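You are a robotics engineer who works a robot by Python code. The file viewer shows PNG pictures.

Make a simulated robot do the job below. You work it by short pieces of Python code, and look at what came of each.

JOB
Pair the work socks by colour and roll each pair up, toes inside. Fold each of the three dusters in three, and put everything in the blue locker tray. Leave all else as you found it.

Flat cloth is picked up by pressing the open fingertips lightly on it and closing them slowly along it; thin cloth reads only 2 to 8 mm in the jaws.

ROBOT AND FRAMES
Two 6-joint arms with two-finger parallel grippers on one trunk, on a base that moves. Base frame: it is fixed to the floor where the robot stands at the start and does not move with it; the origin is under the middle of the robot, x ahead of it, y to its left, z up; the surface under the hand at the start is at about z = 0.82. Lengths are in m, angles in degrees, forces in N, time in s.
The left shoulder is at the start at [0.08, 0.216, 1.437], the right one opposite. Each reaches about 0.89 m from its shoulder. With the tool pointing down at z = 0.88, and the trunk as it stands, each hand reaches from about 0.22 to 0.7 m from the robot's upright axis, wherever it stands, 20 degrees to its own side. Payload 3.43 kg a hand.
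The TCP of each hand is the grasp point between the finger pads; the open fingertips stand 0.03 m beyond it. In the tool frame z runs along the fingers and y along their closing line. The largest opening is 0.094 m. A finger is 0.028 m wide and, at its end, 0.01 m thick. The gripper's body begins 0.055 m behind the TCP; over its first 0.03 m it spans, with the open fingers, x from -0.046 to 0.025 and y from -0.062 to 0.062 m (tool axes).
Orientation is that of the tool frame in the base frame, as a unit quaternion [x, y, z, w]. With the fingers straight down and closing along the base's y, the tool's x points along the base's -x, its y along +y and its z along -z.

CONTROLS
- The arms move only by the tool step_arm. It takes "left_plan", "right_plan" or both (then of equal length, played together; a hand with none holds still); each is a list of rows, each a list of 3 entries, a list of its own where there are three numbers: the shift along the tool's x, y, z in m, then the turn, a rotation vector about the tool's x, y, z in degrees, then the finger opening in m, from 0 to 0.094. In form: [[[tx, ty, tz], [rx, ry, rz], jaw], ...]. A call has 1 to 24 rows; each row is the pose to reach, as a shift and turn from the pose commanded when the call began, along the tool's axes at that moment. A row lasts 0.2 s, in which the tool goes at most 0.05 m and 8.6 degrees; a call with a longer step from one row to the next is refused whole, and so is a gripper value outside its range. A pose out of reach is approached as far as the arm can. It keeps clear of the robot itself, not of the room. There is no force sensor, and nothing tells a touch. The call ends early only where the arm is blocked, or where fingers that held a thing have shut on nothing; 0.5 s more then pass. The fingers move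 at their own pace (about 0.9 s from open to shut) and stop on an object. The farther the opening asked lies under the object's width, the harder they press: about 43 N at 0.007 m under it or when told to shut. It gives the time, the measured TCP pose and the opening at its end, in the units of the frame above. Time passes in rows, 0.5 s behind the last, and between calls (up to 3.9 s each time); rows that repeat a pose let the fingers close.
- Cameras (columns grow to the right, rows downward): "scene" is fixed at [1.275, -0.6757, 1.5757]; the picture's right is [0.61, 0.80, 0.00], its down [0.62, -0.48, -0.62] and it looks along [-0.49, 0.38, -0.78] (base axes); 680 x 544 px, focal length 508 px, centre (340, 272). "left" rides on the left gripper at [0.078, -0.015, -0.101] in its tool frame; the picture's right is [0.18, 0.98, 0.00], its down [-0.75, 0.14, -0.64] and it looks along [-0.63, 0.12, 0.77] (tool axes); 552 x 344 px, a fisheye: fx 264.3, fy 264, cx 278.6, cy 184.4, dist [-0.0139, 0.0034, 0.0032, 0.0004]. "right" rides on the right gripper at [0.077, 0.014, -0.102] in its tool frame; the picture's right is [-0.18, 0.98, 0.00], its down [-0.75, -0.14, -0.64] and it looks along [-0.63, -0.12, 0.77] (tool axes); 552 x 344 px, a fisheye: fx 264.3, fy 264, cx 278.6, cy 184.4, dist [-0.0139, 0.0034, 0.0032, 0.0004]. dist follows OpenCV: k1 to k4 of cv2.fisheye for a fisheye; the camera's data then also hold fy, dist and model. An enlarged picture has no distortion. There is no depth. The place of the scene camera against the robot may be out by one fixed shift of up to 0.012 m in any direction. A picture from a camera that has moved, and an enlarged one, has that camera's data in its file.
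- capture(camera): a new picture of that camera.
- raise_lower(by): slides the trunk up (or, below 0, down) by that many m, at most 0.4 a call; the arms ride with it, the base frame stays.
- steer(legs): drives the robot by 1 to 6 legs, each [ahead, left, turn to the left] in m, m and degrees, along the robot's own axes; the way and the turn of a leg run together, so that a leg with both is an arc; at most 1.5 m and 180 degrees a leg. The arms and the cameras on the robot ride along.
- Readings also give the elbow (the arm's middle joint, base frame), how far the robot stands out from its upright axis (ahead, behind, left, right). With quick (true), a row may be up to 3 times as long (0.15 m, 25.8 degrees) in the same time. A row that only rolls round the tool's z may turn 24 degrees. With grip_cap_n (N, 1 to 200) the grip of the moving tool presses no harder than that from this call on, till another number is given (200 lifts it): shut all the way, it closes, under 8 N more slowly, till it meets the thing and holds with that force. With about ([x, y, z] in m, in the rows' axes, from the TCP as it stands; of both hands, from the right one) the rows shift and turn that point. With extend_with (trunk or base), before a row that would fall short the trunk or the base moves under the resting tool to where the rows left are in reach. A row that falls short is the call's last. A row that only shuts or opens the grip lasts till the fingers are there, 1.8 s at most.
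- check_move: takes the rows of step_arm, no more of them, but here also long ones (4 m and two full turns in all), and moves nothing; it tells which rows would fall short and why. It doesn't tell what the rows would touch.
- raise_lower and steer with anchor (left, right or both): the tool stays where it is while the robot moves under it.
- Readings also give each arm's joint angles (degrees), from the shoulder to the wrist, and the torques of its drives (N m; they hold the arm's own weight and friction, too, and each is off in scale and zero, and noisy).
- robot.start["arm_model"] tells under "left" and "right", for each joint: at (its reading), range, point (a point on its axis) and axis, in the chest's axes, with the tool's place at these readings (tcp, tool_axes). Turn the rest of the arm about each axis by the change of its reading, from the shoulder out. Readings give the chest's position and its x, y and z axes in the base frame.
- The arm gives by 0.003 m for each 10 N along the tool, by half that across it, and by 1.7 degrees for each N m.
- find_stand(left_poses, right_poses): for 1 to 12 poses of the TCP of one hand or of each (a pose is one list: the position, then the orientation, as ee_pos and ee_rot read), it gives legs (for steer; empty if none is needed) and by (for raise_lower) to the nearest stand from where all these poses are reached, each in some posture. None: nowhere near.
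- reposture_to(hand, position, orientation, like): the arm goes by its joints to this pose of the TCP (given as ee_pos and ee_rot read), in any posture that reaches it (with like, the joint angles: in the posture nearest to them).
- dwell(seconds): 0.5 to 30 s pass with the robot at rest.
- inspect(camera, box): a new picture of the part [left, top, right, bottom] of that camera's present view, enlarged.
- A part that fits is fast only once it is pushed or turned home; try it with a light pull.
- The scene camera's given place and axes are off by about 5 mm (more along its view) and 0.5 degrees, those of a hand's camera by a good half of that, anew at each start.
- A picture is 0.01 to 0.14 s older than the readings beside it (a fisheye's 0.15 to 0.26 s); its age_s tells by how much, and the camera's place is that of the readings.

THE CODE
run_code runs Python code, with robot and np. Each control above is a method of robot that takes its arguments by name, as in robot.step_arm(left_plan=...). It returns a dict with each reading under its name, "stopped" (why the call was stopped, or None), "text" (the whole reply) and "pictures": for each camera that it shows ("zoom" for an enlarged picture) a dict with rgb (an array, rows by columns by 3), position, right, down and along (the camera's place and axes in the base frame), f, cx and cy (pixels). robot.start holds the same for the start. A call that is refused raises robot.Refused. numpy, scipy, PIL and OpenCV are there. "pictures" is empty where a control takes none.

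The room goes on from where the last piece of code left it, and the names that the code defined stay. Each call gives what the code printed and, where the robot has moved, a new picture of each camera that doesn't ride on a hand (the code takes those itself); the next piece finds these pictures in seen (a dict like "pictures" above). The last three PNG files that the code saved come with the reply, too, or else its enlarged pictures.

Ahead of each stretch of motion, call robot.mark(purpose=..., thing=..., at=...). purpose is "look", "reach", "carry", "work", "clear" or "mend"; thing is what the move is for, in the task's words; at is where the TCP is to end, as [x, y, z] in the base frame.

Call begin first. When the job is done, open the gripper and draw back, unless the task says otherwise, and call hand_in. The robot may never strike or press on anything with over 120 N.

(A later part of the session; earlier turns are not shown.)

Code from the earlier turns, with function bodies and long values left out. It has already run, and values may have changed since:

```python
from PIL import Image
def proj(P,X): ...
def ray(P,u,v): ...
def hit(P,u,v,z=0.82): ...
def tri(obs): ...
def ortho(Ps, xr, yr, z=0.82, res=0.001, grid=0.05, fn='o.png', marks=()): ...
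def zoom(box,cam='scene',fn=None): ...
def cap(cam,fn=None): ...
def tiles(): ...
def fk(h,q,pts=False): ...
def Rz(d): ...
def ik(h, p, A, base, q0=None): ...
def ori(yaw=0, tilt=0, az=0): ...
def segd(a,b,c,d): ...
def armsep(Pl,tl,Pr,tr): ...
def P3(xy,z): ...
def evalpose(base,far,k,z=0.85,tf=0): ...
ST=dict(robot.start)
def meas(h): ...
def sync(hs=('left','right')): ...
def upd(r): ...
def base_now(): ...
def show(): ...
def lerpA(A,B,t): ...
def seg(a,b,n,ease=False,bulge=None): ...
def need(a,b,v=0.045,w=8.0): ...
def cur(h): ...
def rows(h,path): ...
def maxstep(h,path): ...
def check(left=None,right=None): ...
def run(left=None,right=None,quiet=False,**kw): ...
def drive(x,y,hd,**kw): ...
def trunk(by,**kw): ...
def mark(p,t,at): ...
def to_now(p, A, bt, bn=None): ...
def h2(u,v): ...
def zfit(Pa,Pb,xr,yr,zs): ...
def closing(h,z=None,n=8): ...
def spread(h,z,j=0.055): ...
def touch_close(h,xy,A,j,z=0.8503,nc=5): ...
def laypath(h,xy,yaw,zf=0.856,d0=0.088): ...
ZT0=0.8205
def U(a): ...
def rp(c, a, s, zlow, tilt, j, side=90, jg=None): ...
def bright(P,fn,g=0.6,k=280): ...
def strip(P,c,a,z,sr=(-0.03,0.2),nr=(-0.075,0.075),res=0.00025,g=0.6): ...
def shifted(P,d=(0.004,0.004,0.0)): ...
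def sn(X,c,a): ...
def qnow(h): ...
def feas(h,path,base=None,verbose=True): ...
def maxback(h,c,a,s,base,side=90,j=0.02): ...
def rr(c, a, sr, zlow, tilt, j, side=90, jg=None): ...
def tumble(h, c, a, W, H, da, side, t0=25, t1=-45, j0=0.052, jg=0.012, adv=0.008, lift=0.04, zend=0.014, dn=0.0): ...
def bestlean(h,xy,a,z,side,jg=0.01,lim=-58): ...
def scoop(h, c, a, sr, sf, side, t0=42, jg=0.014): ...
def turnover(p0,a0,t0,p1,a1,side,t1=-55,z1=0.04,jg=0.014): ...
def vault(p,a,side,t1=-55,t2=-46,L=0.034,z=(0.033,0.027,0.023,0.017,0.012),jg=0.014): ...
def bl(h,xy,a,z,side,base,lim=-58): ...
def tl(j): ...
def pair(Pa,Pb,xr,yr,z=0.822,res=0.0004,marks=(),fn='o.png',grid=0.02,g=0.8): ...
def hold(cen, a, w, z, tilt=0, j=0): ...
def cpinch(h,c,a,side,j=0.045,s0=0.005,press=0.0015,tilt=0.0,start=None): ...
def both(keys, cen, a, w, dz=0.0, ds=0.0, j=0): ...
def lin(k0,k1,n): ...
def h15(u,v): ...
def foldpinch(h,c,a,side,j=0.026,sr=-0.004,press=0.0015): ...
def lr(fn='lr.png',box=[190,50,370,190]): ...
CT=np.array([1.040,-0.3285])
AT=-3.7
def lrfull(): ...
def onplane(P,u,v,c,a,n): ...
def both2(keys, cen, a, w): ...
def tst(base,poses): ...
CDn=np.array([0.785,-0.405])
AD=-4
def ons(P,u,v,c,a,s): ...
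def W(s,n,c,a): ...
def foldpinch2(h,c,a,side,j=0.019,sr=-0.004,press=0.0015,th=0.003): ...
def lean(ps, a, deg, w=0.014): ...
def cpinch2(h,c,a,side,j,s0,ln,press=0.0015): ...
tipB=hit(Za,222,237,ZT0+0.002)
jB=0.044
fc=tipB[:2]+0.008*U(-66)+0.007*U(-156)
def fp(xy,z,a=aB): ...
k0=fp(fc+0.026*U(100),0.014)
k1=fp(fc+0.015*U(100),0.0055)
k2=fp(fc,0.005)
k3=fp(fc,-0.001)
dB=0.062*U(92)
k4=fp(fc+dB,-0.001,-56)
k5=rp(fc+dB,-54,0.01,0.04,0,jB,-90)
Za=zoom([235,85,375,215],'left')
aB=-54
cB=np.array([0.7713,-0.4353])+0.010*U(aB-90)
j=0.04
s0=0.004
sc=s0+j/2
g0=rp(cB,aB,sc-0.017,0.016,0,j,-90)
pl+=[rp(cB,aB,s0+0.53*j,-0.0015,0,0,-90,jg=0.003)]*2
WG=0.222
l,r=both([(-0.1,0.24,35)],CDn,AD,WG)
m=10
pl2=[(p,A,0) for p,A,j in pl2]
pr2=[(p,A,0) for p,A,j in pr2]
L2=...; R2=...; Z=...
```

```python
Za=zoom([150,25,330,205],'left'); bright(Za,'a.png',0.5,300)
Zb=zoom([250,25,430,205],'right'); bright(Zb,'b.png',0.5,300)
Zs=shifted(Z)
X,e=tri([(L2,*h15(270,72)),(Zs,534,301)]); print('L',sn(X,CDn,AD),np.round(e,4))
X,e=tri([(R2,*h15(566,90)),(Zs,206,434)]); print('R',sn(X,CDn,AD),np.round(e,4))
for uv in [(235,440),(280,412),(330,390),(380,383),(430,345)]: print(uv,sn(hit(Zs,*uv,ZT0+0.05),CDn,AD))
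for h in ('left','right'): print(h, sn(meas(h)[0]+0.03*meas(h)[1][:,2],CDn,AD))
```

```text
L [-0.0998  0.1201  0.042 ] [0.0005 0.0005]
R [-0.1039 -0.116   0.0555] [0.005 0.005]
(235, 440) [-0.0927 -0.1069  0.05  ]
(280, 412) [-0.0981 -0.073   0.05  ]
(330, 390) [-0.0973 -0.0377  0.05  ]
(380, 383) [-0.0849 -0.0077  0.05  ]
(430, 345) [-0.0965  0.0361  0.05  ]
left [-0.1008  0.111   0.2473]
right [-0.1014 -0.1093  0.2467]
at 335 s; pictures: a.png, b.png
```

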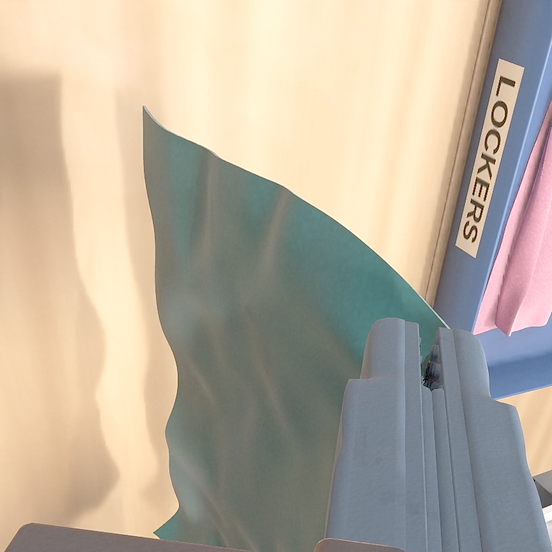

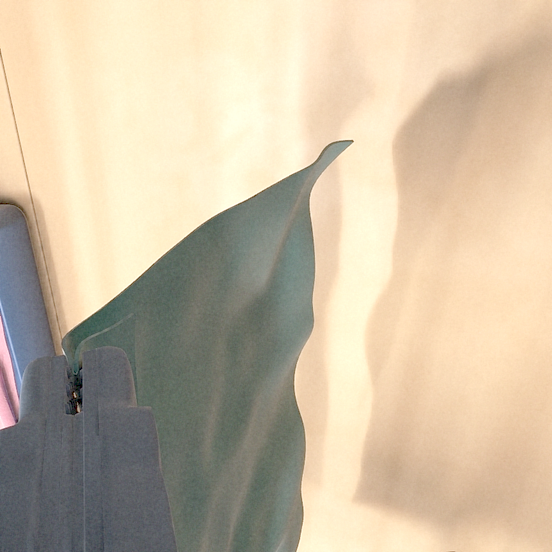

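```python
keys2=[(-0.112,0.228,35),(-0.122,0.214,35),(-0.117,0.2,33)]+lin((-0.117,0.2,33),(0.042,0.056,24),8)
pl2,pr2=both(keys2,CDn,AD,0.221)
if feas('left',pl2) and feas('right',pr2):
    mark('work','green duster',pr2[-1][0])
    ok=run(pl2,pr2)
    L2=cap('left'); R2=cap('right'); lrfull()
    Z=zoom([160,170,400,362],fn='z.png')
    Image.fromarray(strip(shifted(Z),CDn,AD,ZT0+0.002,(-0.14,0.1),(-0.16,0.16),res=0.0004,g=0.7)).save('a.png')
```

```text
left [ 0.8223 -0.2973  0.9099] err [-0.1 -0.5  1.3] ang 0.5 jaw 0.0028 q [-12.6, 13.1, 0.0, 94.0, -5.4, -83.4, -78.2] tq [1.61, 11.71, 0.3, 6.13, -0.56, 0.43, -0.15]
right [ 0.8069 -0.5168  0.9082] err [-0.1  0.5 -0.4] ang 0.1 jaw 0.0025 q [-15.6, 14.1, 0.0, 92.4, -6.4, -83.4, -74.9] tq [1.8, 9.81, -0.01, 9.31, -0.5, 0.55, -0.06]
t 338.1 base (0.2301, -0.3771, -4.2, 1.3838) stopped None
at 338 s; pictures: scene, lr.png, z.png, a.png
```

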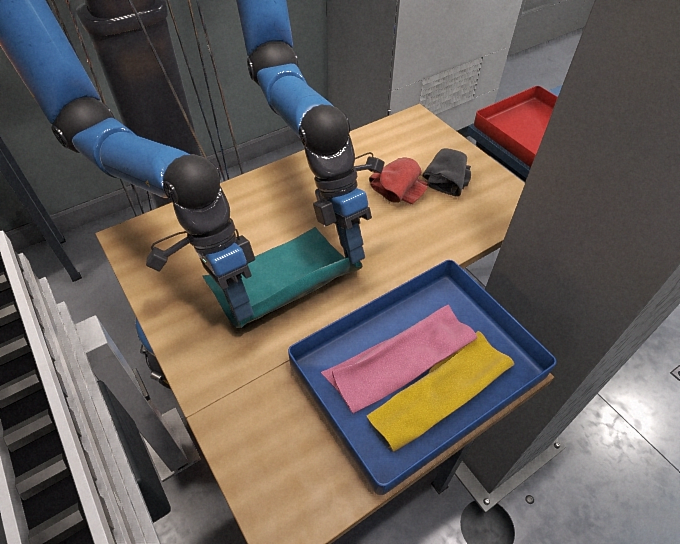

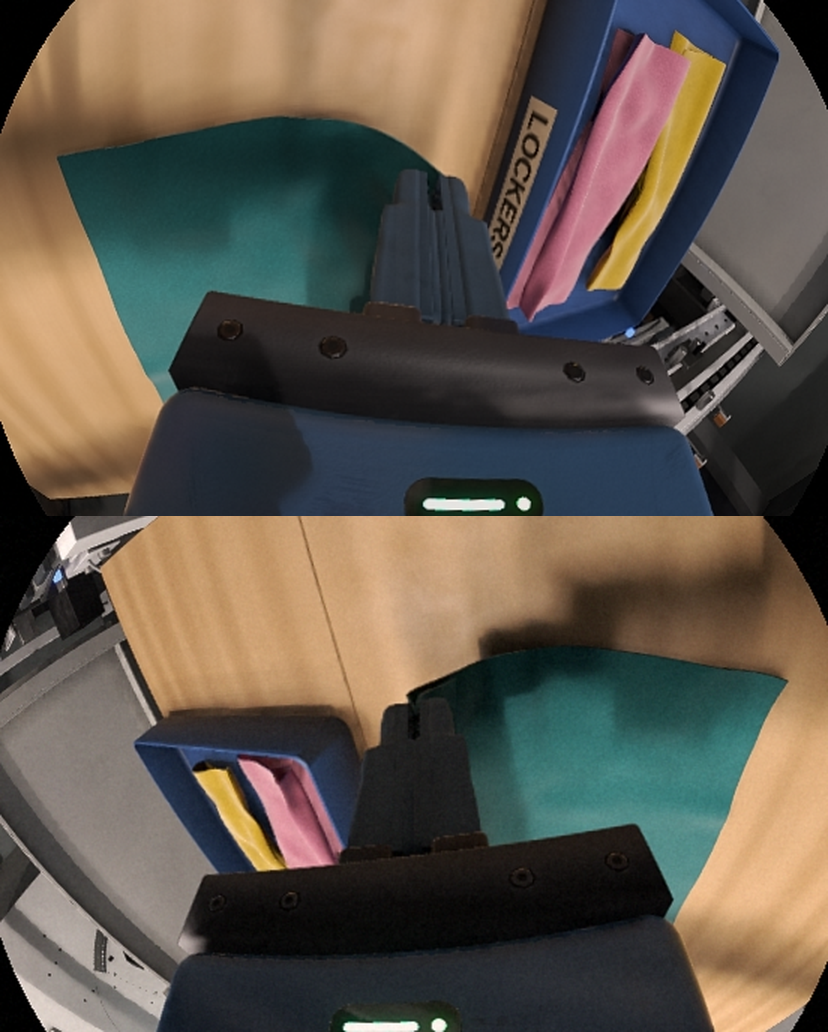

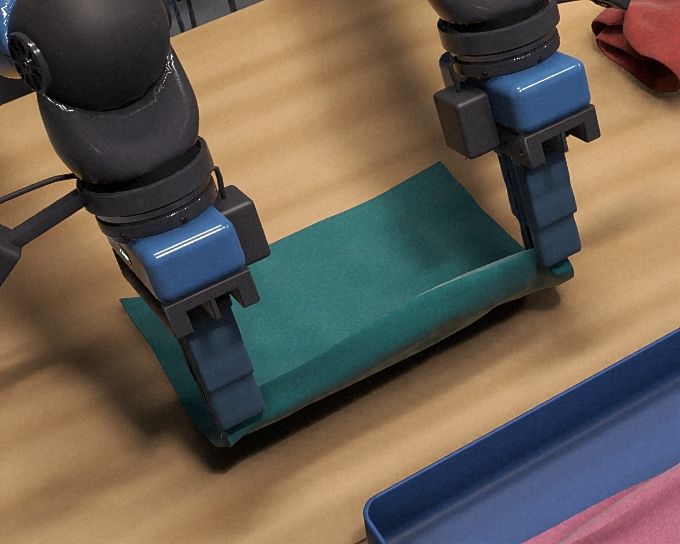

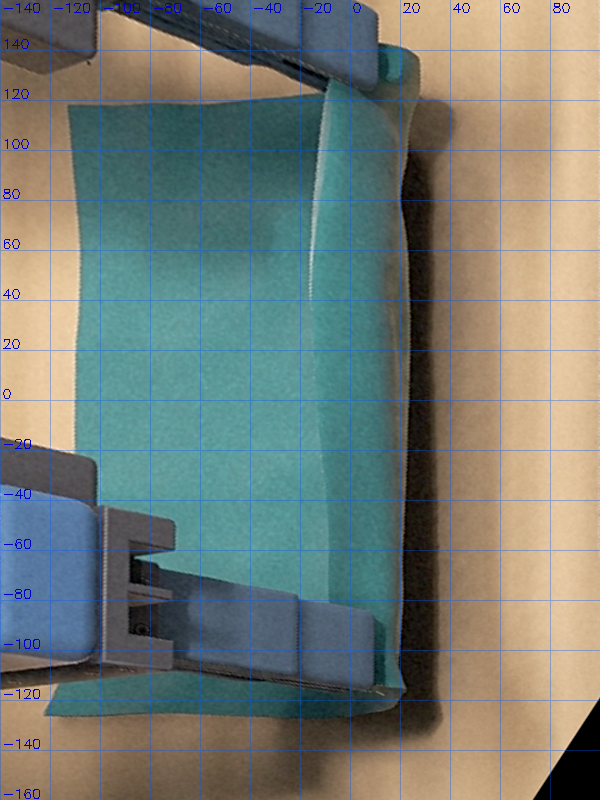

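```python
keys=[(0.05,0.044,21,0,0.001,-0.001),(0.047,0.032,17,0,0.002,-0.002),(0.038,0.021,13,0,0.003,-0.003),(0.027,0.013,10,0,0.003,-0.003),(0.018,0.009,8,0,0.003,-0.003)]
pl,pr=both2(keys,CDn,AD,0.221)
print(feas('left',pl),feas('right',pr),maxstep('left',pl))
mark('work','green duster',pr[-1][0])
ok=run(pl,pr)
Za=zoom([200,70,370,200],'left'); bright(Za,'a.png',0.5,300)
Zb=zoom([190,70,360,200],'right'); bright(Zb,'b.png',0.5,300)
Z=zoom([180,200,390,368]); bright(Z,'z.png',0.7,280)
```

```text
True True (np.float64(0.01558685987800866), np.float64(4.0))
left [ 0.8077 -0.2991  0.8619] err [-0.1 -0.3  1.1] ang 0.3 jaw 0.0028 q [-11.8, 19.1, 0.0, 79.7, -1.7, -90.8, -78.7] tq [2.24, 13.51, 0.41, 5.67, -0.49, 0.03, -0.21]
right [ 0.7888 -0.5193  0.8599] err [-0.6 -0.2 -0.9] ang 0.4 jaw 0.0025 q [-14.0, 19.1, 0.0, 79.2, -2.2, -90.5, -76.3] tq [1.12, 11.27, 0.14, 9.25, -0.54, 0.06, 0.03]
t 339.6 base (0.2301, -0.377, -4.2, 1.3838) stopped None
at 340 s; pictures: scene, a.png, b.png, z.png
```

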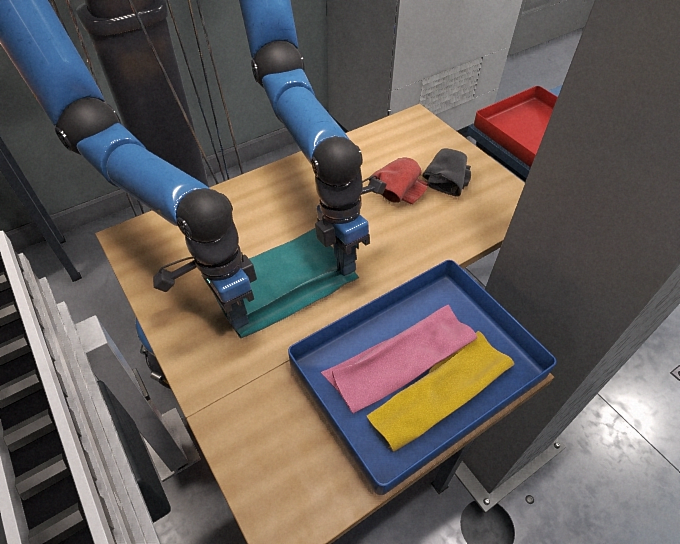

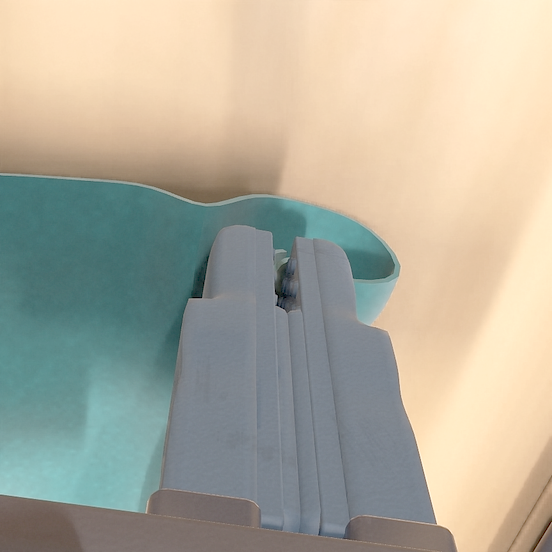

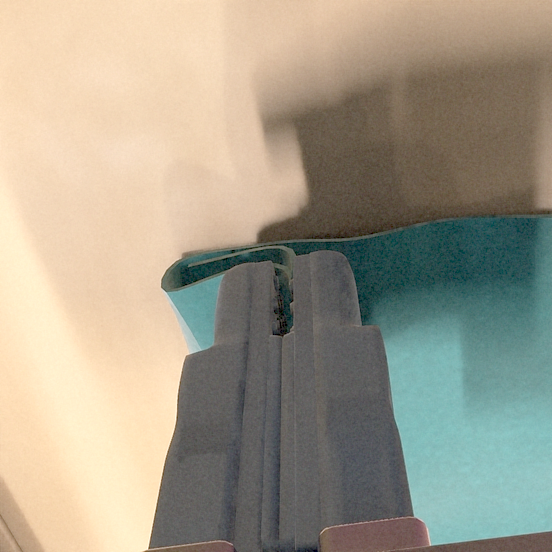

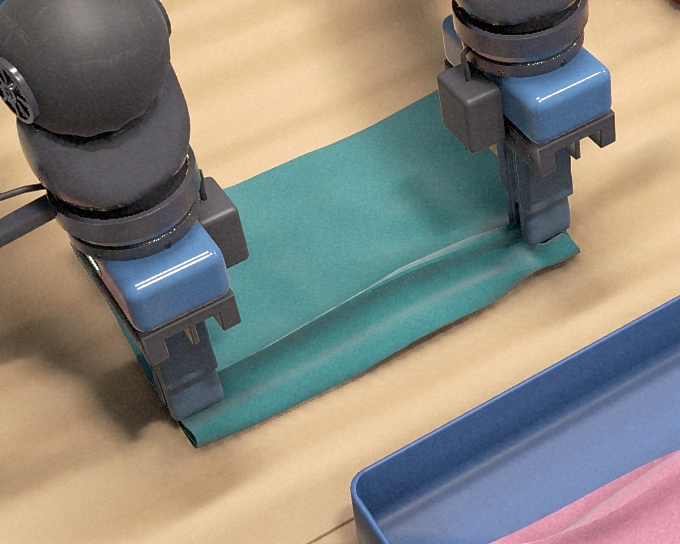

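```python
print('hem edge',sn(hit(Zb,188,266,ZT0+0.005),CDn,AD),'apex',sn(hit(Zb,162,288,ZT0+0.01),CDn,AD),'Lapex',sn(hit(Za,399,268,ZT0+0.01),CDn,AD))
cRr=CDn-(0.1105+0.003)*U(AD+90)
ks=[(0.013,0.022,4,0.001),(0.006,0.034,-3,0.002),(-0.003,0.037,-10,0.003),(-0.003,0.03,-14,0.003),(0.005,0.02,-15,0.002),(0.014,0.012,-14,0.001),(0.019,0.007,-12,0.0)]
pr=[rp(cRr+dn*U(AD+90),AD,s,z,t,0,90,0.003) for s,z,t,dn in ks]
print(feas('right',pr),maxstep('right',pr))
if feas('right',pr):
    mark('mend','green duster',pr[-1][0])
    ok=run(None,pr)
    Za=zoom([200,70,370,200],'left'); bright(Za,'a.png',0.5,300)
    Zb=zoom([190,70,360,200],'right'); bright(Zb,'b.png',0.5,300)
    Z=zoom([180,200,390,368]); bright(Z,'z.png',0.7,280)
```

```text
hem edge [ 0.0353 -0.1247  0.005 ] apex [ 0.0399 -0.1231  0.01  ] Lapex [0.0465 0.1191 0.01  ]
True (np.float64(0.013118962857605724), np.float64(7.0))
left [ 0.8078 -0.2991  0.8618] err [ 0.  -0.3  1. ] ang 0.3 jaw 0.0028 q [-11.8, 19.1, 0.0, 79.6, -1.7, -90.8, -78.7] tq [1.66, 14.02, -0.23, 5.75, -0.62, 0.11, -0.26]
right [ 0.8015 -0.5196  0.8584] err [-0.8  0.4 -0.8] ang 0.4 jaw 0.0025 q [-12.0, 35.4, 0.0, 52.1, 2.2, -99.3, -78.0] tq [0.94, 14.09, -0.05, 8.52, -0.45, -0.38, 0.06]
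t 341.5 base (0.23, -0.377, -4.2, 1.3838) stopped None
at 341 s; pictures: scene, a.png, b.png, z.png
```

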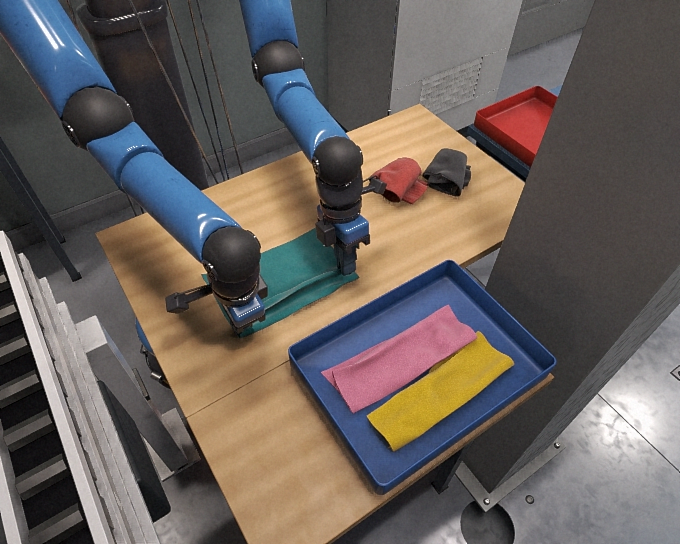

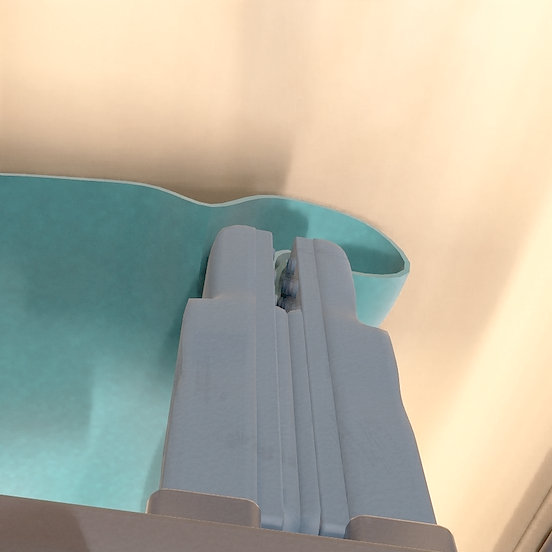

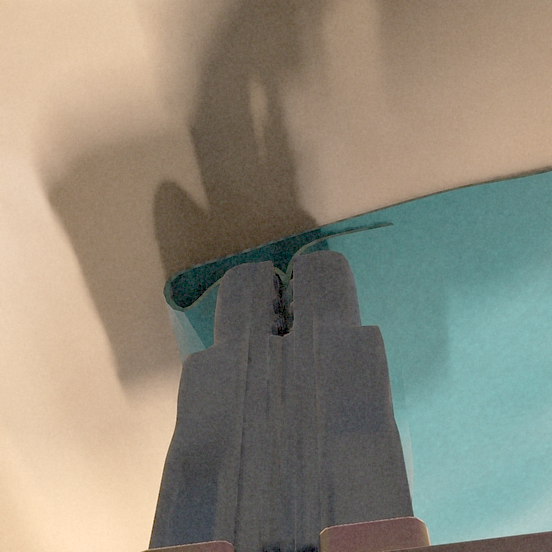

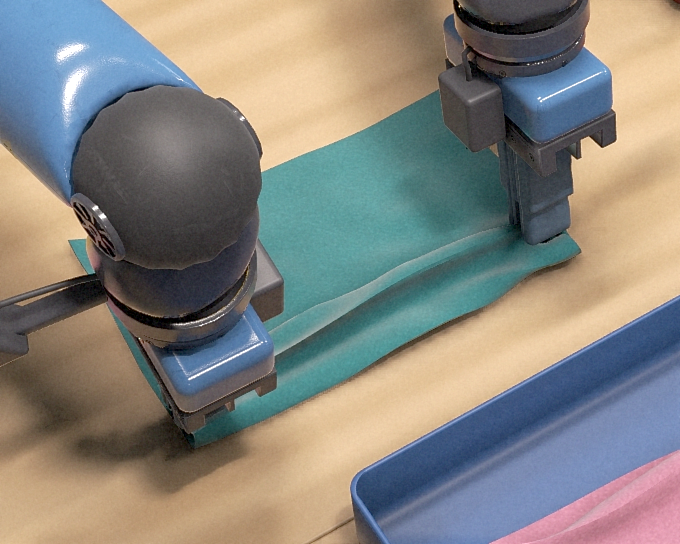

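```python
cLl=CDn+(0.1105-0.003)*U(AD+90)
pl=[rp(cLl,AD,s,z,t,j,-90) for s,z,t,j in [(0.008,0.010,6,0.028),(0.006,0.016,5,0.034),(0.01,0.032,3,0.034),(0.022,0.045,0,0.03),(0.034,0.048,-3,0.026)]]
pr=[rp(cRr,AD,s,z,t,j,90) for s,z,t,j in [(0.009,0.010,-10,0.026),(0.008,0.017,-9,0.03),(0.011,0.032,-7,0.03),(0.02,0.045,-6,0.028),(0.029,0.048,-5,0.026)]]
print(feas('left',pl),feas('right',pr),maxstep('right',pr))
mark('clear','green duster',pr[-1][0])
ok=run(pl,pr)
Za=zoom([205,55,345,175],'left'); bright(Za,'a.png',0.5,300)
Zb=zoom([215,55,355,175],'right'); bright(Zb,'b.png',0.5,300)
Z=zoom([180,200,390,368]); bright(Z,'z.png',0.7,280)
L2=cap('left'); R2=cap('right')
```

```text
True True (np.float64(0.015122419010581614), np.float64(2.0000000000000004))
left [ 0.8276 -0.3003  0.901 ] err [-0.4 -0.1  1.3] ang 0.4 jaw 0.0257 q [-10.5, 29.6, 0.0, 70.4, 0.4, -102.8, -79.8] tq [0.7, 16.46, -0.26, 6.22, -0.09, 0.07, -0.18]
right [ 0.8087 -0.5207  0.8996] err [ 0.1 -0.3 -0.8] ang 0.3 jaw 0.0257 q [-12.3, 31.1, 0.0, 67.6, 0.9, -103.7, -77.6] tq [-0.06, 13.24, 0.1, 9.09, -0.19, -0.1, 0.02]
t 343.3 base (0.23, -0.377, -4.2, 1.3838) stopped None
at 343 s; pictures: scene, a.png, b.png, z.png
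```

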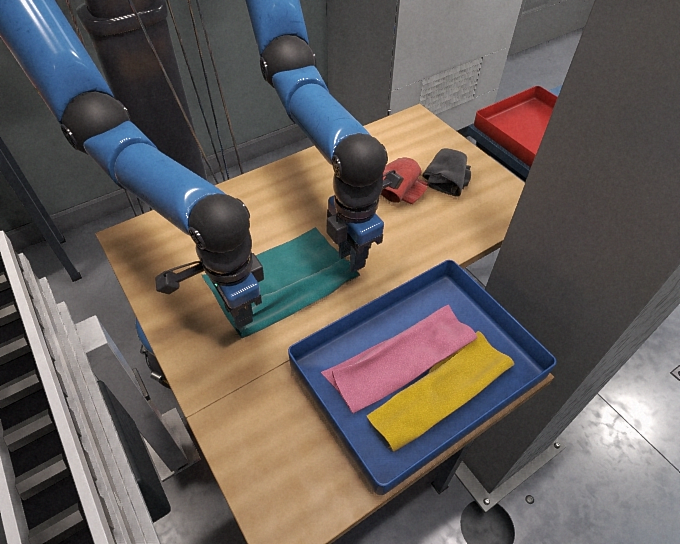

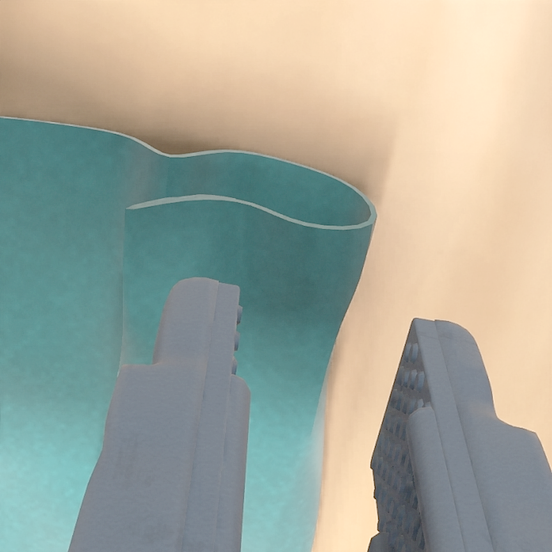

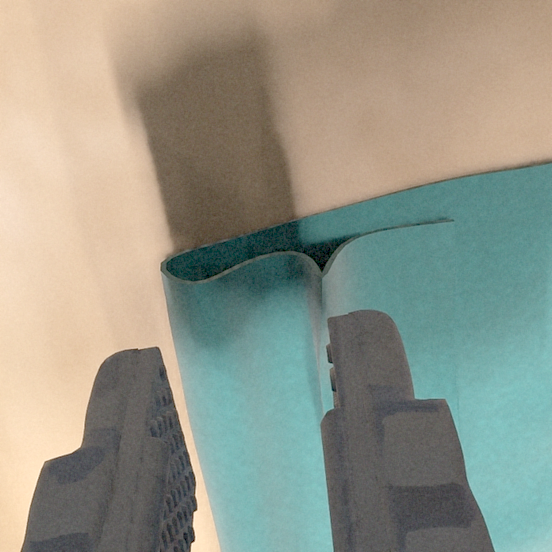

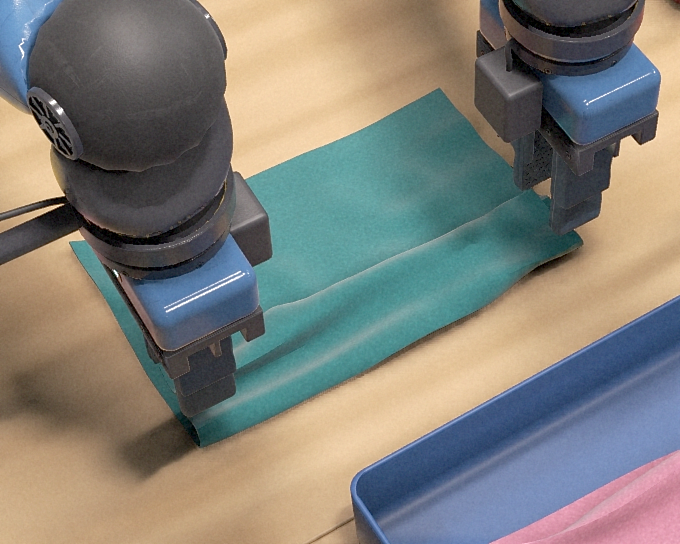

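```python
Zs=shifted(Z)
for nm,obs in (('Lapex',[(Za,376,214),(Zs,582,241)]),('Rapex',[(Zb,162,264),(Zs,199,445)])):
    X,e=tri(obs); print(nm,sn(X,CDn,AD),np.round(e,4))
for nm,uv,z in (('Lapex',(376,214),0.007),('Lap2',(345,320),0.007),('Lap3',(328,400),0.007),('Lflap',(127,208),0.008),('Lbot',(230,152),0.002)): print(nm,sn(hit(Za,*uv,ZT0+z),CDn,AD))
for nm,uv,z in (('Rapex',(162,264),0.006),('Rap2',(178,350),0.006),('Rap3',(198,450),0.006),('Rflap',(454,220),0.004),('Rridge',(322,275),0.013),('Rbot',(300,218),0.002)): print(nm,sn(hit(Zb,*uv,ZT0+z),CDn,AD))
print('free',sn(hit(Zs,441,87,ZT0+0.002),CDn,AD),sn(hit(Zs,69,240,ZT0+0.004),CDn,AD))
Image.fromarray(strip(Zs,CDn,AD,ZT0+0.005,(-0.14,0.1),(-0.16,0.16),res=0.0004,g=0.6)).save('a.png')
```

```text
Lapex [0.0431 0.1226 0.0066] [0.002 0.002]
Rapex [ 0.0415 -0.1237  0.0052] [0.0012 0.0012]
Lapex [0.0446 0.1242 0.007 ]
Lap2 [0.0435 0.102  0.007 ]
Lap3 [0.0439 0.0831 0.007 ]
Lflap [-0.0019  0.1164  0.008 ]
Lbot [0.0156 0.1284 0.002 ]
Rapex [ 0.0411 -0.1228  0.006 ]
Rap2 [ 0.0423 -0.1043  0.006 ]
Rap3 [ 0.0436 -0.0795  0.006 ]
Rflap [-0.0166 -0.1183  0.004 ]
Rridge [ 0.0113 -0.1168  0.013 ]
Rbot [ 0.013  -0.1244  0.002 ]
free [-0.1112  0.1195  0.002 ] [-0.1243 -0.126   0.004 ]
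at 343 s; pictures: a.png
```

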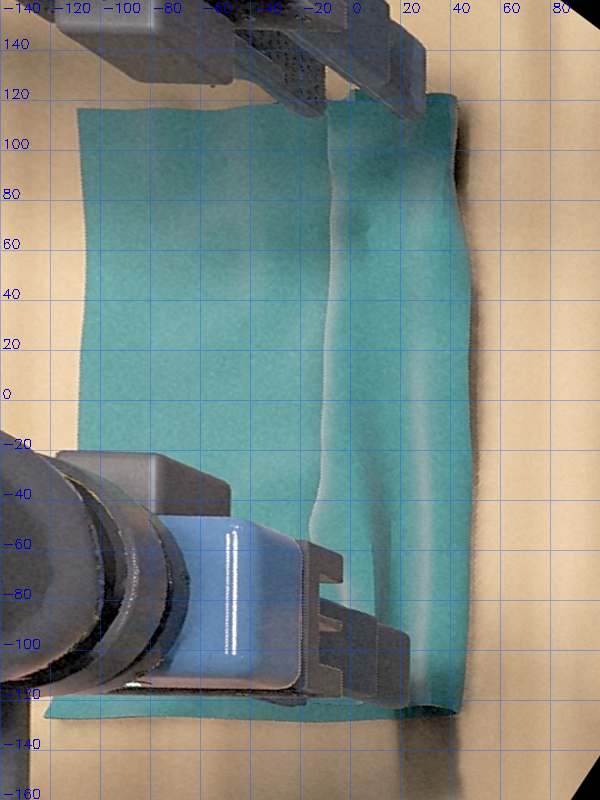

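```python
cL=W(0.044,0.1106,CDn,AD); cR=W(0.042,-0.1113,CDn,AD)
pl=foldpinch2('left',cL,AD+180,90,j=0.022,th=0.0027); pr=foldpinch2('right',cR,AD+180-2,-90,j=0.022,th=0.0027)
pl=pl[1:]; pr=pr[1:]
WG=0.2205
l,r=both([(0.04,0.19,28)],CDn,AD,WG)
m=8
pl2=seg(pl[-1],l[0],m,ease=True,bulge=(-0.008,0.0,0.0)); pr2=seg(pr[-1],r[0],m,ease=True,bulge=(-0.008,0.0,0.0))
print(len(pl),feas('left',pl+pl2),feas('right',pr+pr2),maxstep('left',pl+pl2),maxstep('right',pr+pr2))
if feas('left',pl+pl2) and feas('right',pr+pr2):
    mark('reach','green duster',pr[-1][0])
    ok=run(pl,pr)
    if ok and min(ST['left_gripper_width'],ST['right_gripper_width'])>0.0012:
        mark('carry','green duster',pr2[-1][0])
        ok=run(pl2,pr2)
    Za=zoom([160,45,320,205],'left'); bright(Za,'a.png',0.5,300)
    Zb=zoom([240,25,420,225],'right'); bright(Zb,'b.png',0.5,300)
    Zc=zoom([205,190,385,340]); bright(Zc,'c.png',0.6,290)
```

```text
9 True True (np.float64(0.029671404259479953), np.float64(5.708984375000003)) (np.float64(0.029652526940174357), np.float64(5.717027198082953))
left [ 0.8266 -0.297   0.852 ] err [0.3 0.  1.5] ang 0.4 jaw 0.0022 q [-9.8, 34.5, 0.0, 52.8, 1.3, -95.9, -80.5] tq [0.01, 16.47, -0.22, 5.65, -0.09, 0.23, -0.17]
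right [ 0.8086 -0.5175  0.8558] err [-0.3  0.4  5.3] ang 0.5 jaw 0.0025 q [-12.1, 34.6, 0.0, 53.2, 2.1, -96.2, -76.0] tq [0.46, 10.02, 0.07, 4.78, -0.37, 0.64, 0.01]
t 346.3 base (0.23, -0.377, -4.2, 1.3839) stopped None
left [ 0.818  -0.2967  1.0427] err [-0.5  0.1  0.3] ang 0.4 jaw 0.0022 q [-12.9, 17.9, 0.0, 111.5, -6.2, -101.9, -80.2] tq [0.26, 13.03, -0.31, 5.3, -0.19, 0.73, -0.3]
right [ 0.8025 -0.5163  1.0414] err [-0.7  0.5 -1. ] ang 0.3 jaw 0.0025 q [-16.3, 18.6, 0.0, 110.2, -7.9, -101.4, -77.2] tq [0.44, 11.38, 0.31, 8.48, -0.29, 0.8, 0.05]
t 349.0 base (0.2301, -0.377, -4.2, 1.3838) stopped None
at 350 s; pictures: scene, a.png, b.png, c.png
```

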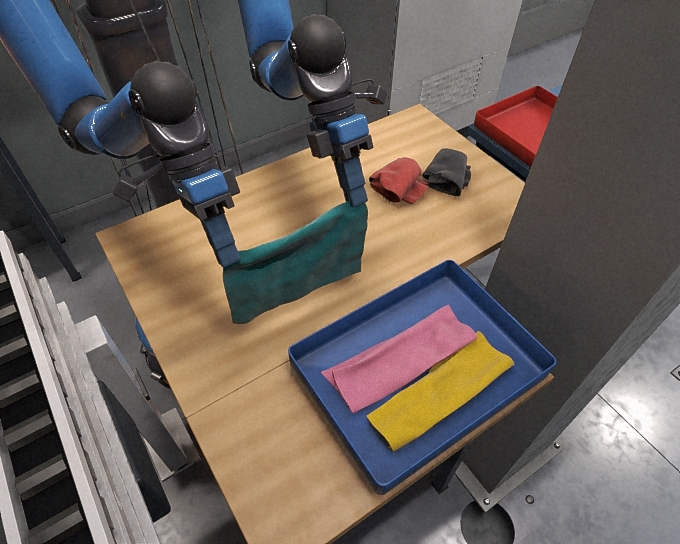

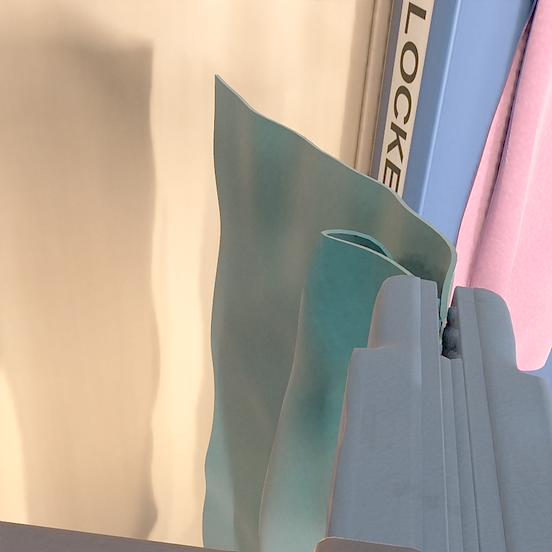

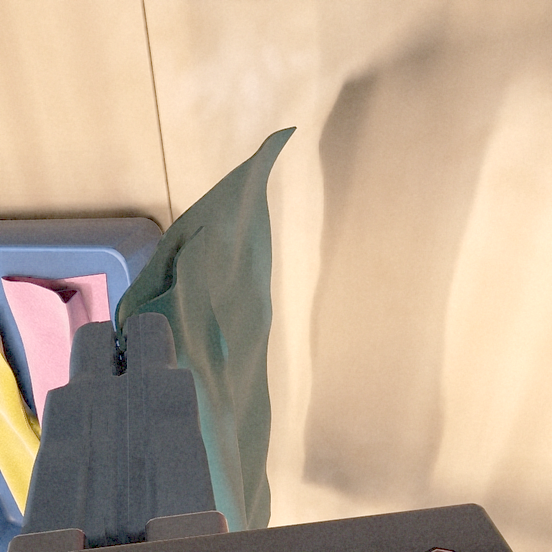

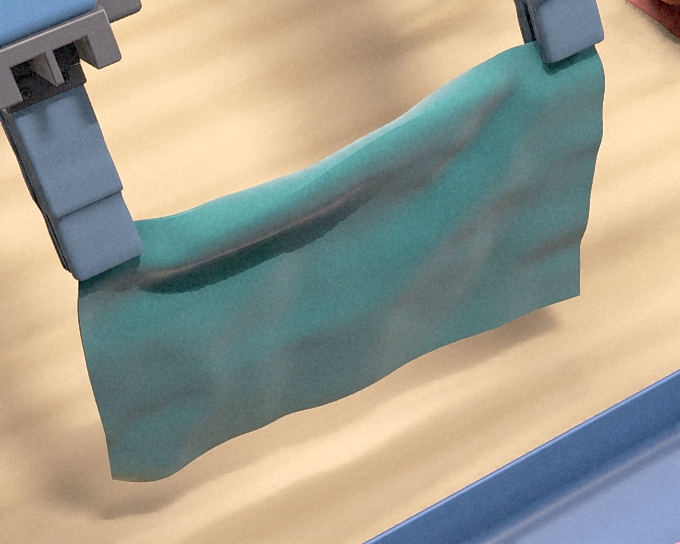

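```python
Za=zoom([240,90,310,160],'left'); bright(Za,'a.png',0.5,320)
Za1=zoom([190,80,340,230],'left'); bright(Za1,'b.png',0.5,320)
Zb=zoom([270,80,360,210],'right'); bright(Zb,'c.png',0.45,330)
for n in (0.118,0.123): print([onplane(Za,*uv,CDn,AD,n) for uv in []])
```

```text
[]
[]
at 350 s; pictures: a.png, b.png, c.png
```

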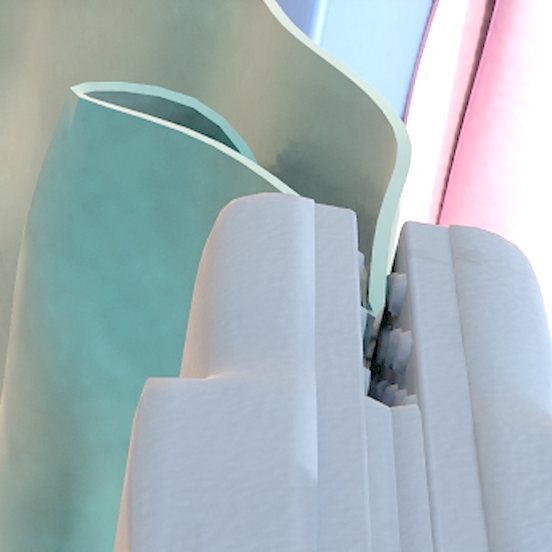

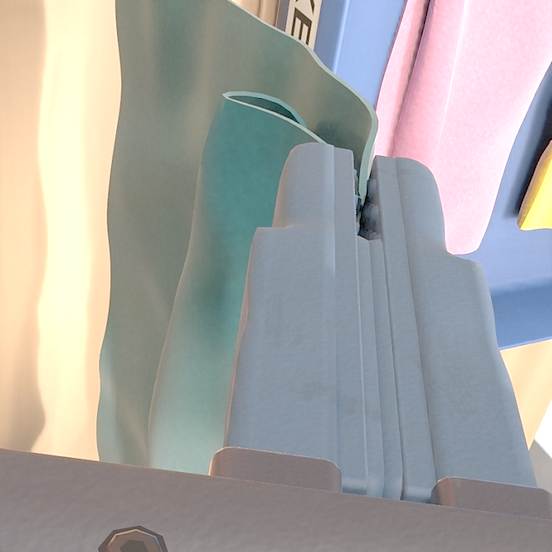

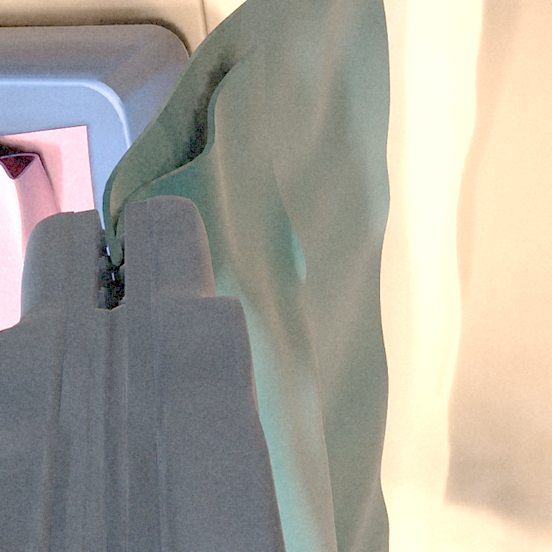

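```python
keys=[(0.0,0.215,36),(0.06,0.19,22),(-0.005,0.225,38),(0.06,0.19,22),(0.04,0.2,30),(0.04,0.2,30)]
pl,pr=both(keys,CDn,AD,0.219)
print(feas('left',pl),feas('right',pr),maxstep('left',pl))
if feas('left',pl) and feas('right',pr):
    mark('mend','green duster',pr[-1][0])
    ok=run(pl,pr,quick=True)
    Za=zoom([160,45,320,205],'left'); bright(Za,'a.png',0.5,300)
    Zb=zoom([240,25,420,225],'right'); bright(Zb,'b.png',0.5,300)
    Zc=zoom([205,180,385,330]); bright(Zc,'c.png',0.6,290)
```

```text
True True (np.float64(0.07966282069140407), np.float64(16.0))
left [ 0.8106 -0.297   1.0566] err [-7.   0.5  4.4] ang 0.3 jaw 0.0019 q [-13.5, 17.1, 0.0, 115.0, -6.9, -102.4, -80.0] tq [0.51, 12.07, -0.29, 5.11, -0.29, 0.74, -0.2]
right [ 0.7952 -0.515   1.0556] err [-7.1  1.   3.4] ang 0.2 jaw 0.0022 q [-17.0, 18.0, 0.0, 113.4, -8.8, -102.5, -77.2] tq [0.14, 10.49, 0.28, 8.23, -0.3, 0.83, -0.01]
t 353.2 base (0.2302, -0.3771, -4.2, 1.3838) stopped None
at 354 s; pictures: scene, a.png, b.png, c.png
```

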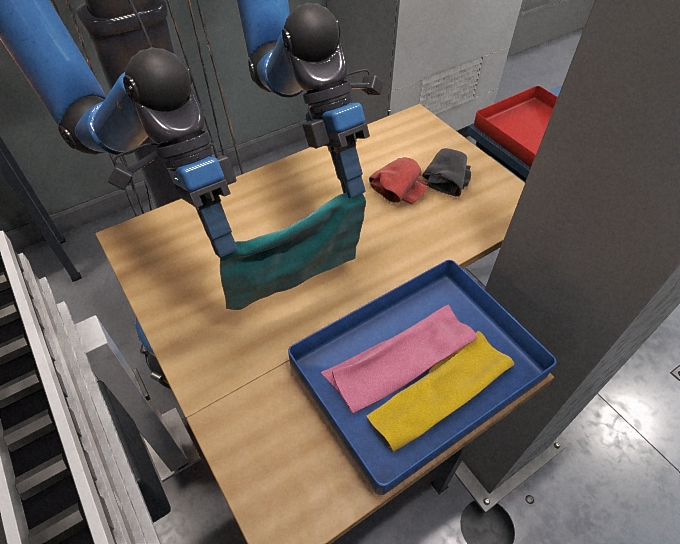

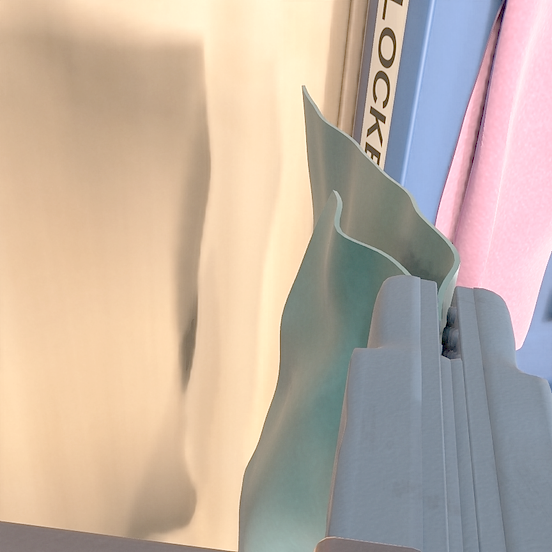

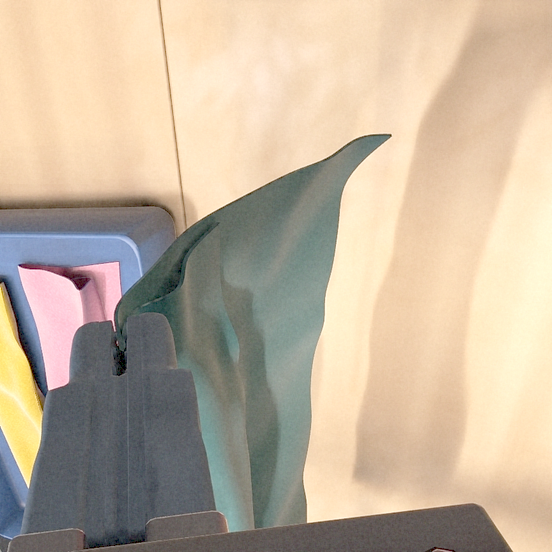

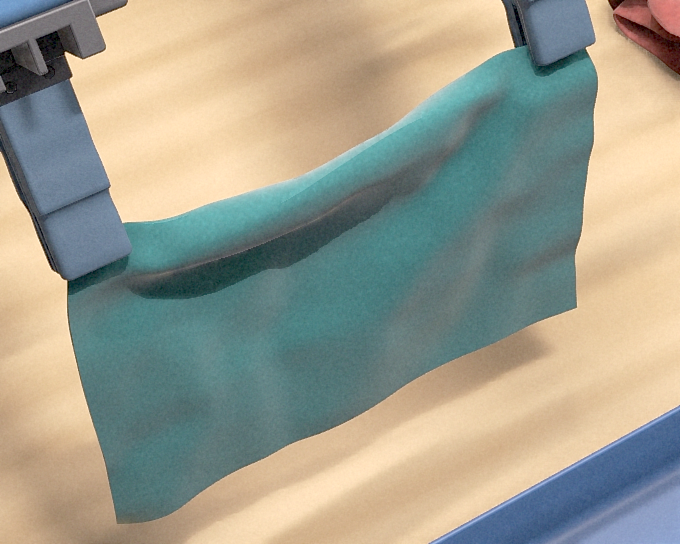

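```python
Za=zoom([160,45,320,205],'left'); bright(Za,'a.png',0.5,300)
Zb=zoom([240,25,420,225],'right'); bright(Zb,'b.png',0.5,300)
Zc=zoom([205,180,385,330]); bright(Zc,'c.png',0.6,290)
b=base_now()
for bb in (b[:3],(0.236,-0.29,-3.7)):
  for z in (1.22,1.24,1.26,1.28):
    poses=[]
    for k,nm in (((-0.015,0.2,42),'in'),((0.095,0.085,52),'far'),((0.03,0.022,44),'end'),((-0.01,0.08,42),'out')):
        l,r=both([k],CT,AT,WG); poses+=[(nm+'L','left',l[0]),(nm+'R','right',r[0])]
    print(bb,z,tst(bb+(z,),poses))
```

```text
(0.2302, -0.3771, -4.2) 1.22 inL ok el85 wr-92 | inR ok el73 wr-87 | farL ok el47 wr-49 | farR NO0.008 el25 wr-40 | endL ok el61 wr-60 | endR ok el43 wr-54 | outL ok el79 wr-76 | outR ok el65 wr-72
(0.2302, -0.3771, -4.2) 1.24 inL ok el85 wr-90 | inR ok el72 wr-85 | farL ok el44 wr-45 | farR NO0.012 el25 wr-38 | endL ok el58 wr-57 | endR ok el39 wr-50 | outL ok el77 wr-74 | outR ok el64 wr-70
(0.2302, -0.3771, -4.2) 1.26 inL ok el84 wr-87 | inR ok el72 wr-83 | farL ok el40 wr-42 | farR NO0.018 el25 wr-36 | endL ok el55 wr-53 | endR ok el33 wr-46 | outL ok el75 wr-71 | outR ok el62 wr-67
(0.2302, -0.3771, -4.2) 1.28 inL ok el84 wr-85 | inR ok el71 wr-81 | farL ok el35 wr-38 | farR NO0.023 el25 wr-34 | endL ok el51 wr-50 | endR ok el25 wr-40 | outL ok el73 wr-68 | outR ok el59 wr-64
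(0.236, -0.29, -3.7) 1.22 inL ok el83 wr-91 | inR ok el81 wr-90 | farL ok el42 wr-47 | farR ok el39 wr-46 | endL ok el58 wr-59 | endR ok el56 wr-58 | outL ok el76 wr-76 | outR ok el75 wr-75
(0.236, -0.29, -3.7) 1.24 inL ok el82 wr-89 | inR ok el81 wr-88 | farL ok el38 wr-43 | farR ok el35 wr-42 | endL ok el55 wr-56 | endR ok el53 wr-55 | outL ok el74 wr-73 | outR ok el73 wr-72
(0.236, -0.29, -3.7) 1.26 inL ok el82 wr-86 | inR ok el80 wr-86 | farL ok el34 wr-39 | farR ok el30 wr-38 | endL ok el51 wr-52 | endR ok el49 wr-51 | outL ok el73 wr-70 | outR ok el71 wr-70
(0.236, -0.29, -3.7) 1.28 inL ok el81 wr-84 | inR ok el80 wr-84 | farL ok el27 wr-34 | farR NO0.003 el25 wr-34 | endL ok el47 wr-48 | endR ok el45 wr-47 | outL ok el70 wr-67 | outR ok el69 wr-67
at 356 s; pictures: a.png, b.png, c.png
```

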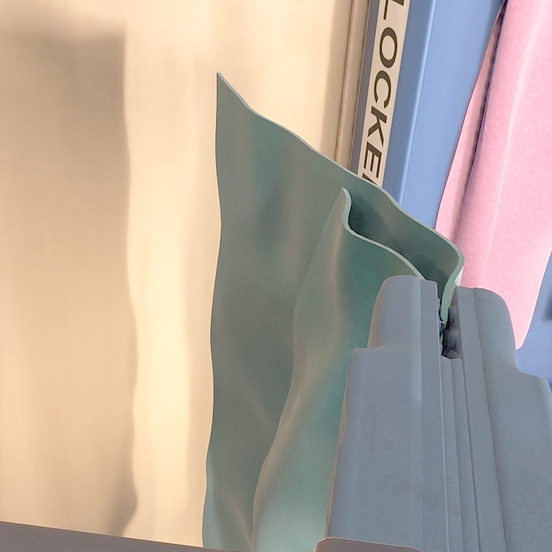

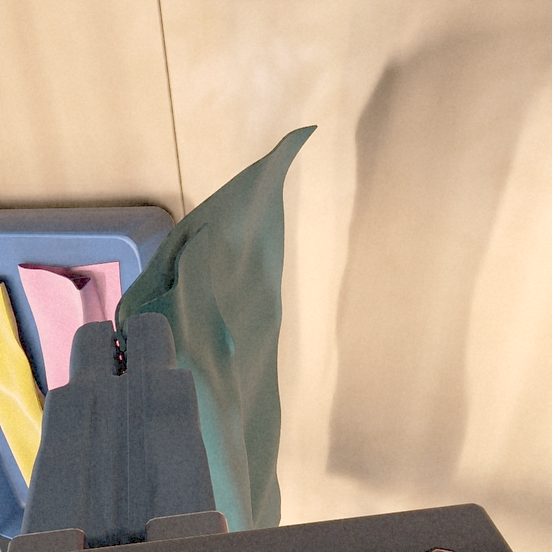

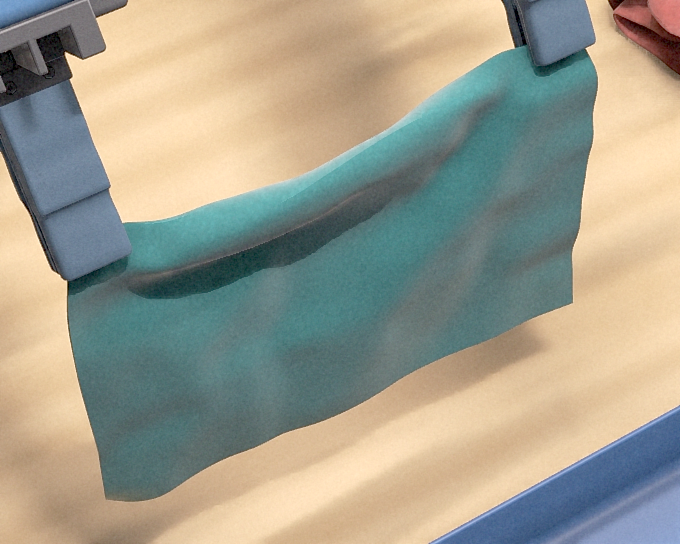

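```python
Zcs=shifted(Zc)
X,e=tri([(Za,217,73),(Zcs,573,303)]); print('L',sn(X,CDn,AD),np.round(e,4))
X,e=tri([(Zb,290,135),(Zcs,106,499)]); print('R',sn(X,CDn,AD),np.round(e,4))
print('Lflap',[onplane(Za,343,188,CDn,AD,n) for n in (0.118,0.124)],'Rflap',[onplane(Zb,207,227,CDn,AD,n) for n in (-0.118,-0.124)])
for h in ('left','right'): print(h, sn(meas(h)[0]+0.03*meas(h)[1][:,2],CDn,AD))
BT=(0.236,-0.29,-3.7,1.245)
CG=CT+0.003*U(AT+90)
l,r=both([(-0.016,0.195,42)],CG,AT,WG)
tl=to_now(l[0][0],l[0][1],BT)+(0,); tr=to_now(r[0][0],r[0][1],BT)+(0,)
m=max(need(cur('left'),tl,0.034),need(cur('right'),tr,0.034))
pl=seg(cur('left'),tl,m,ease=True); pr=seg(cur('right'),tr,m,ease=True)
print(m,feas('left',pl),feas('right',pr),maxstep('left',pl),tl[0],tr[0])
if feas('left',pl) and feas('right',pr):
    mark('carry','green duster',r[0][0])
    ok=run(pl,pr,quiet=True)
    drive(*BT[:3])
    trunk(BT[3]-base_now()[3])
    L2=cap('left'); R2=cap('right'); lrfull()
    Z=zoom([320,270,550,454],fn='z.png')
    for h in ('left','right'): print(h, sn(meas(h)[0]+0.03*meas(h)[1][:,2],CG,AT))
```

```text
L [0.0477 0.1169 0.0481] [0.002 0.002]
R [ 0.0352 -0.1288  0.0644] [0.0027 0.0027]
Lflap [array([0.0483, 0.118 , 0.1439]), array([0.0401, 0.124 , 0.1591])] Rflap [array([ 0.0393, -0.118 ,  0.1391]), array([ 0.0319, -0.124 ,  0.1546])]
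left [0.0331 0.1095 0.2102]
right [ 0.0328 -0.1091  0.2091]
7 True True (np.float64(0.04097712906143177), np.float64(2.1344060867454955)) [ 1.0061506  -0.30702682  1.18428935] [ 0.99000158 -0.52693466  1.18428935]
left [ 1.0105 -0.2121  1.1847] err [0. 0. 0.] ang 0.0 jaw 0.0019 q [-9.2, 47.0, 0.0, 82.6, -5.7, -87.7, -83.3] tq [-0.5, 20.7, -0.07, 6.34, -0.27, 1.01, -0.25]
right [ 0.9968 -0.4298  1.1837] err [0. 0. 0.] ang 0.0 jaw 0.0022 q [-12.5, 47.7, 0.0, 80.8, -8.6, -87.2, -80.3] tq [1.4, 16.92, 0.08, 8.74, -0.33, 1.06, -0.01]
t 360.8 base (0.231, -0.2941, -3.6, 1.3838) stopped None
left [ 1.0099 -0.2155  1.0471] err [0. 0. 0.] ang 0.0 jaw 0.0019 q [-9.2, 46.9, 0.0, 82.6, -5.8, -87.6, -83.3] tq [0.29, 20.38, -0.31, 6.17, -0.33, 0.84, -0.24]
right [ 0.9959 -0.4331  1.0449] err [0. 0. 0.] ang 0.0 jaw 0.0022 q [-12.5, 47.6, 0.0, 80.8, -8.5, -87.1, -80.2] tq [0.12, 16.45, -0.18, 9.5, -0.28, 1.26, 0.04]
t 363.2 base (0.231, -0.2944, -3.7, 1.2459) stopped None
left [-0.0172  0.1077  0.2044]
right [-0.0172 -0.1102  0.2021]
at 364 s; pictures: scene, lr.png, z.png
```

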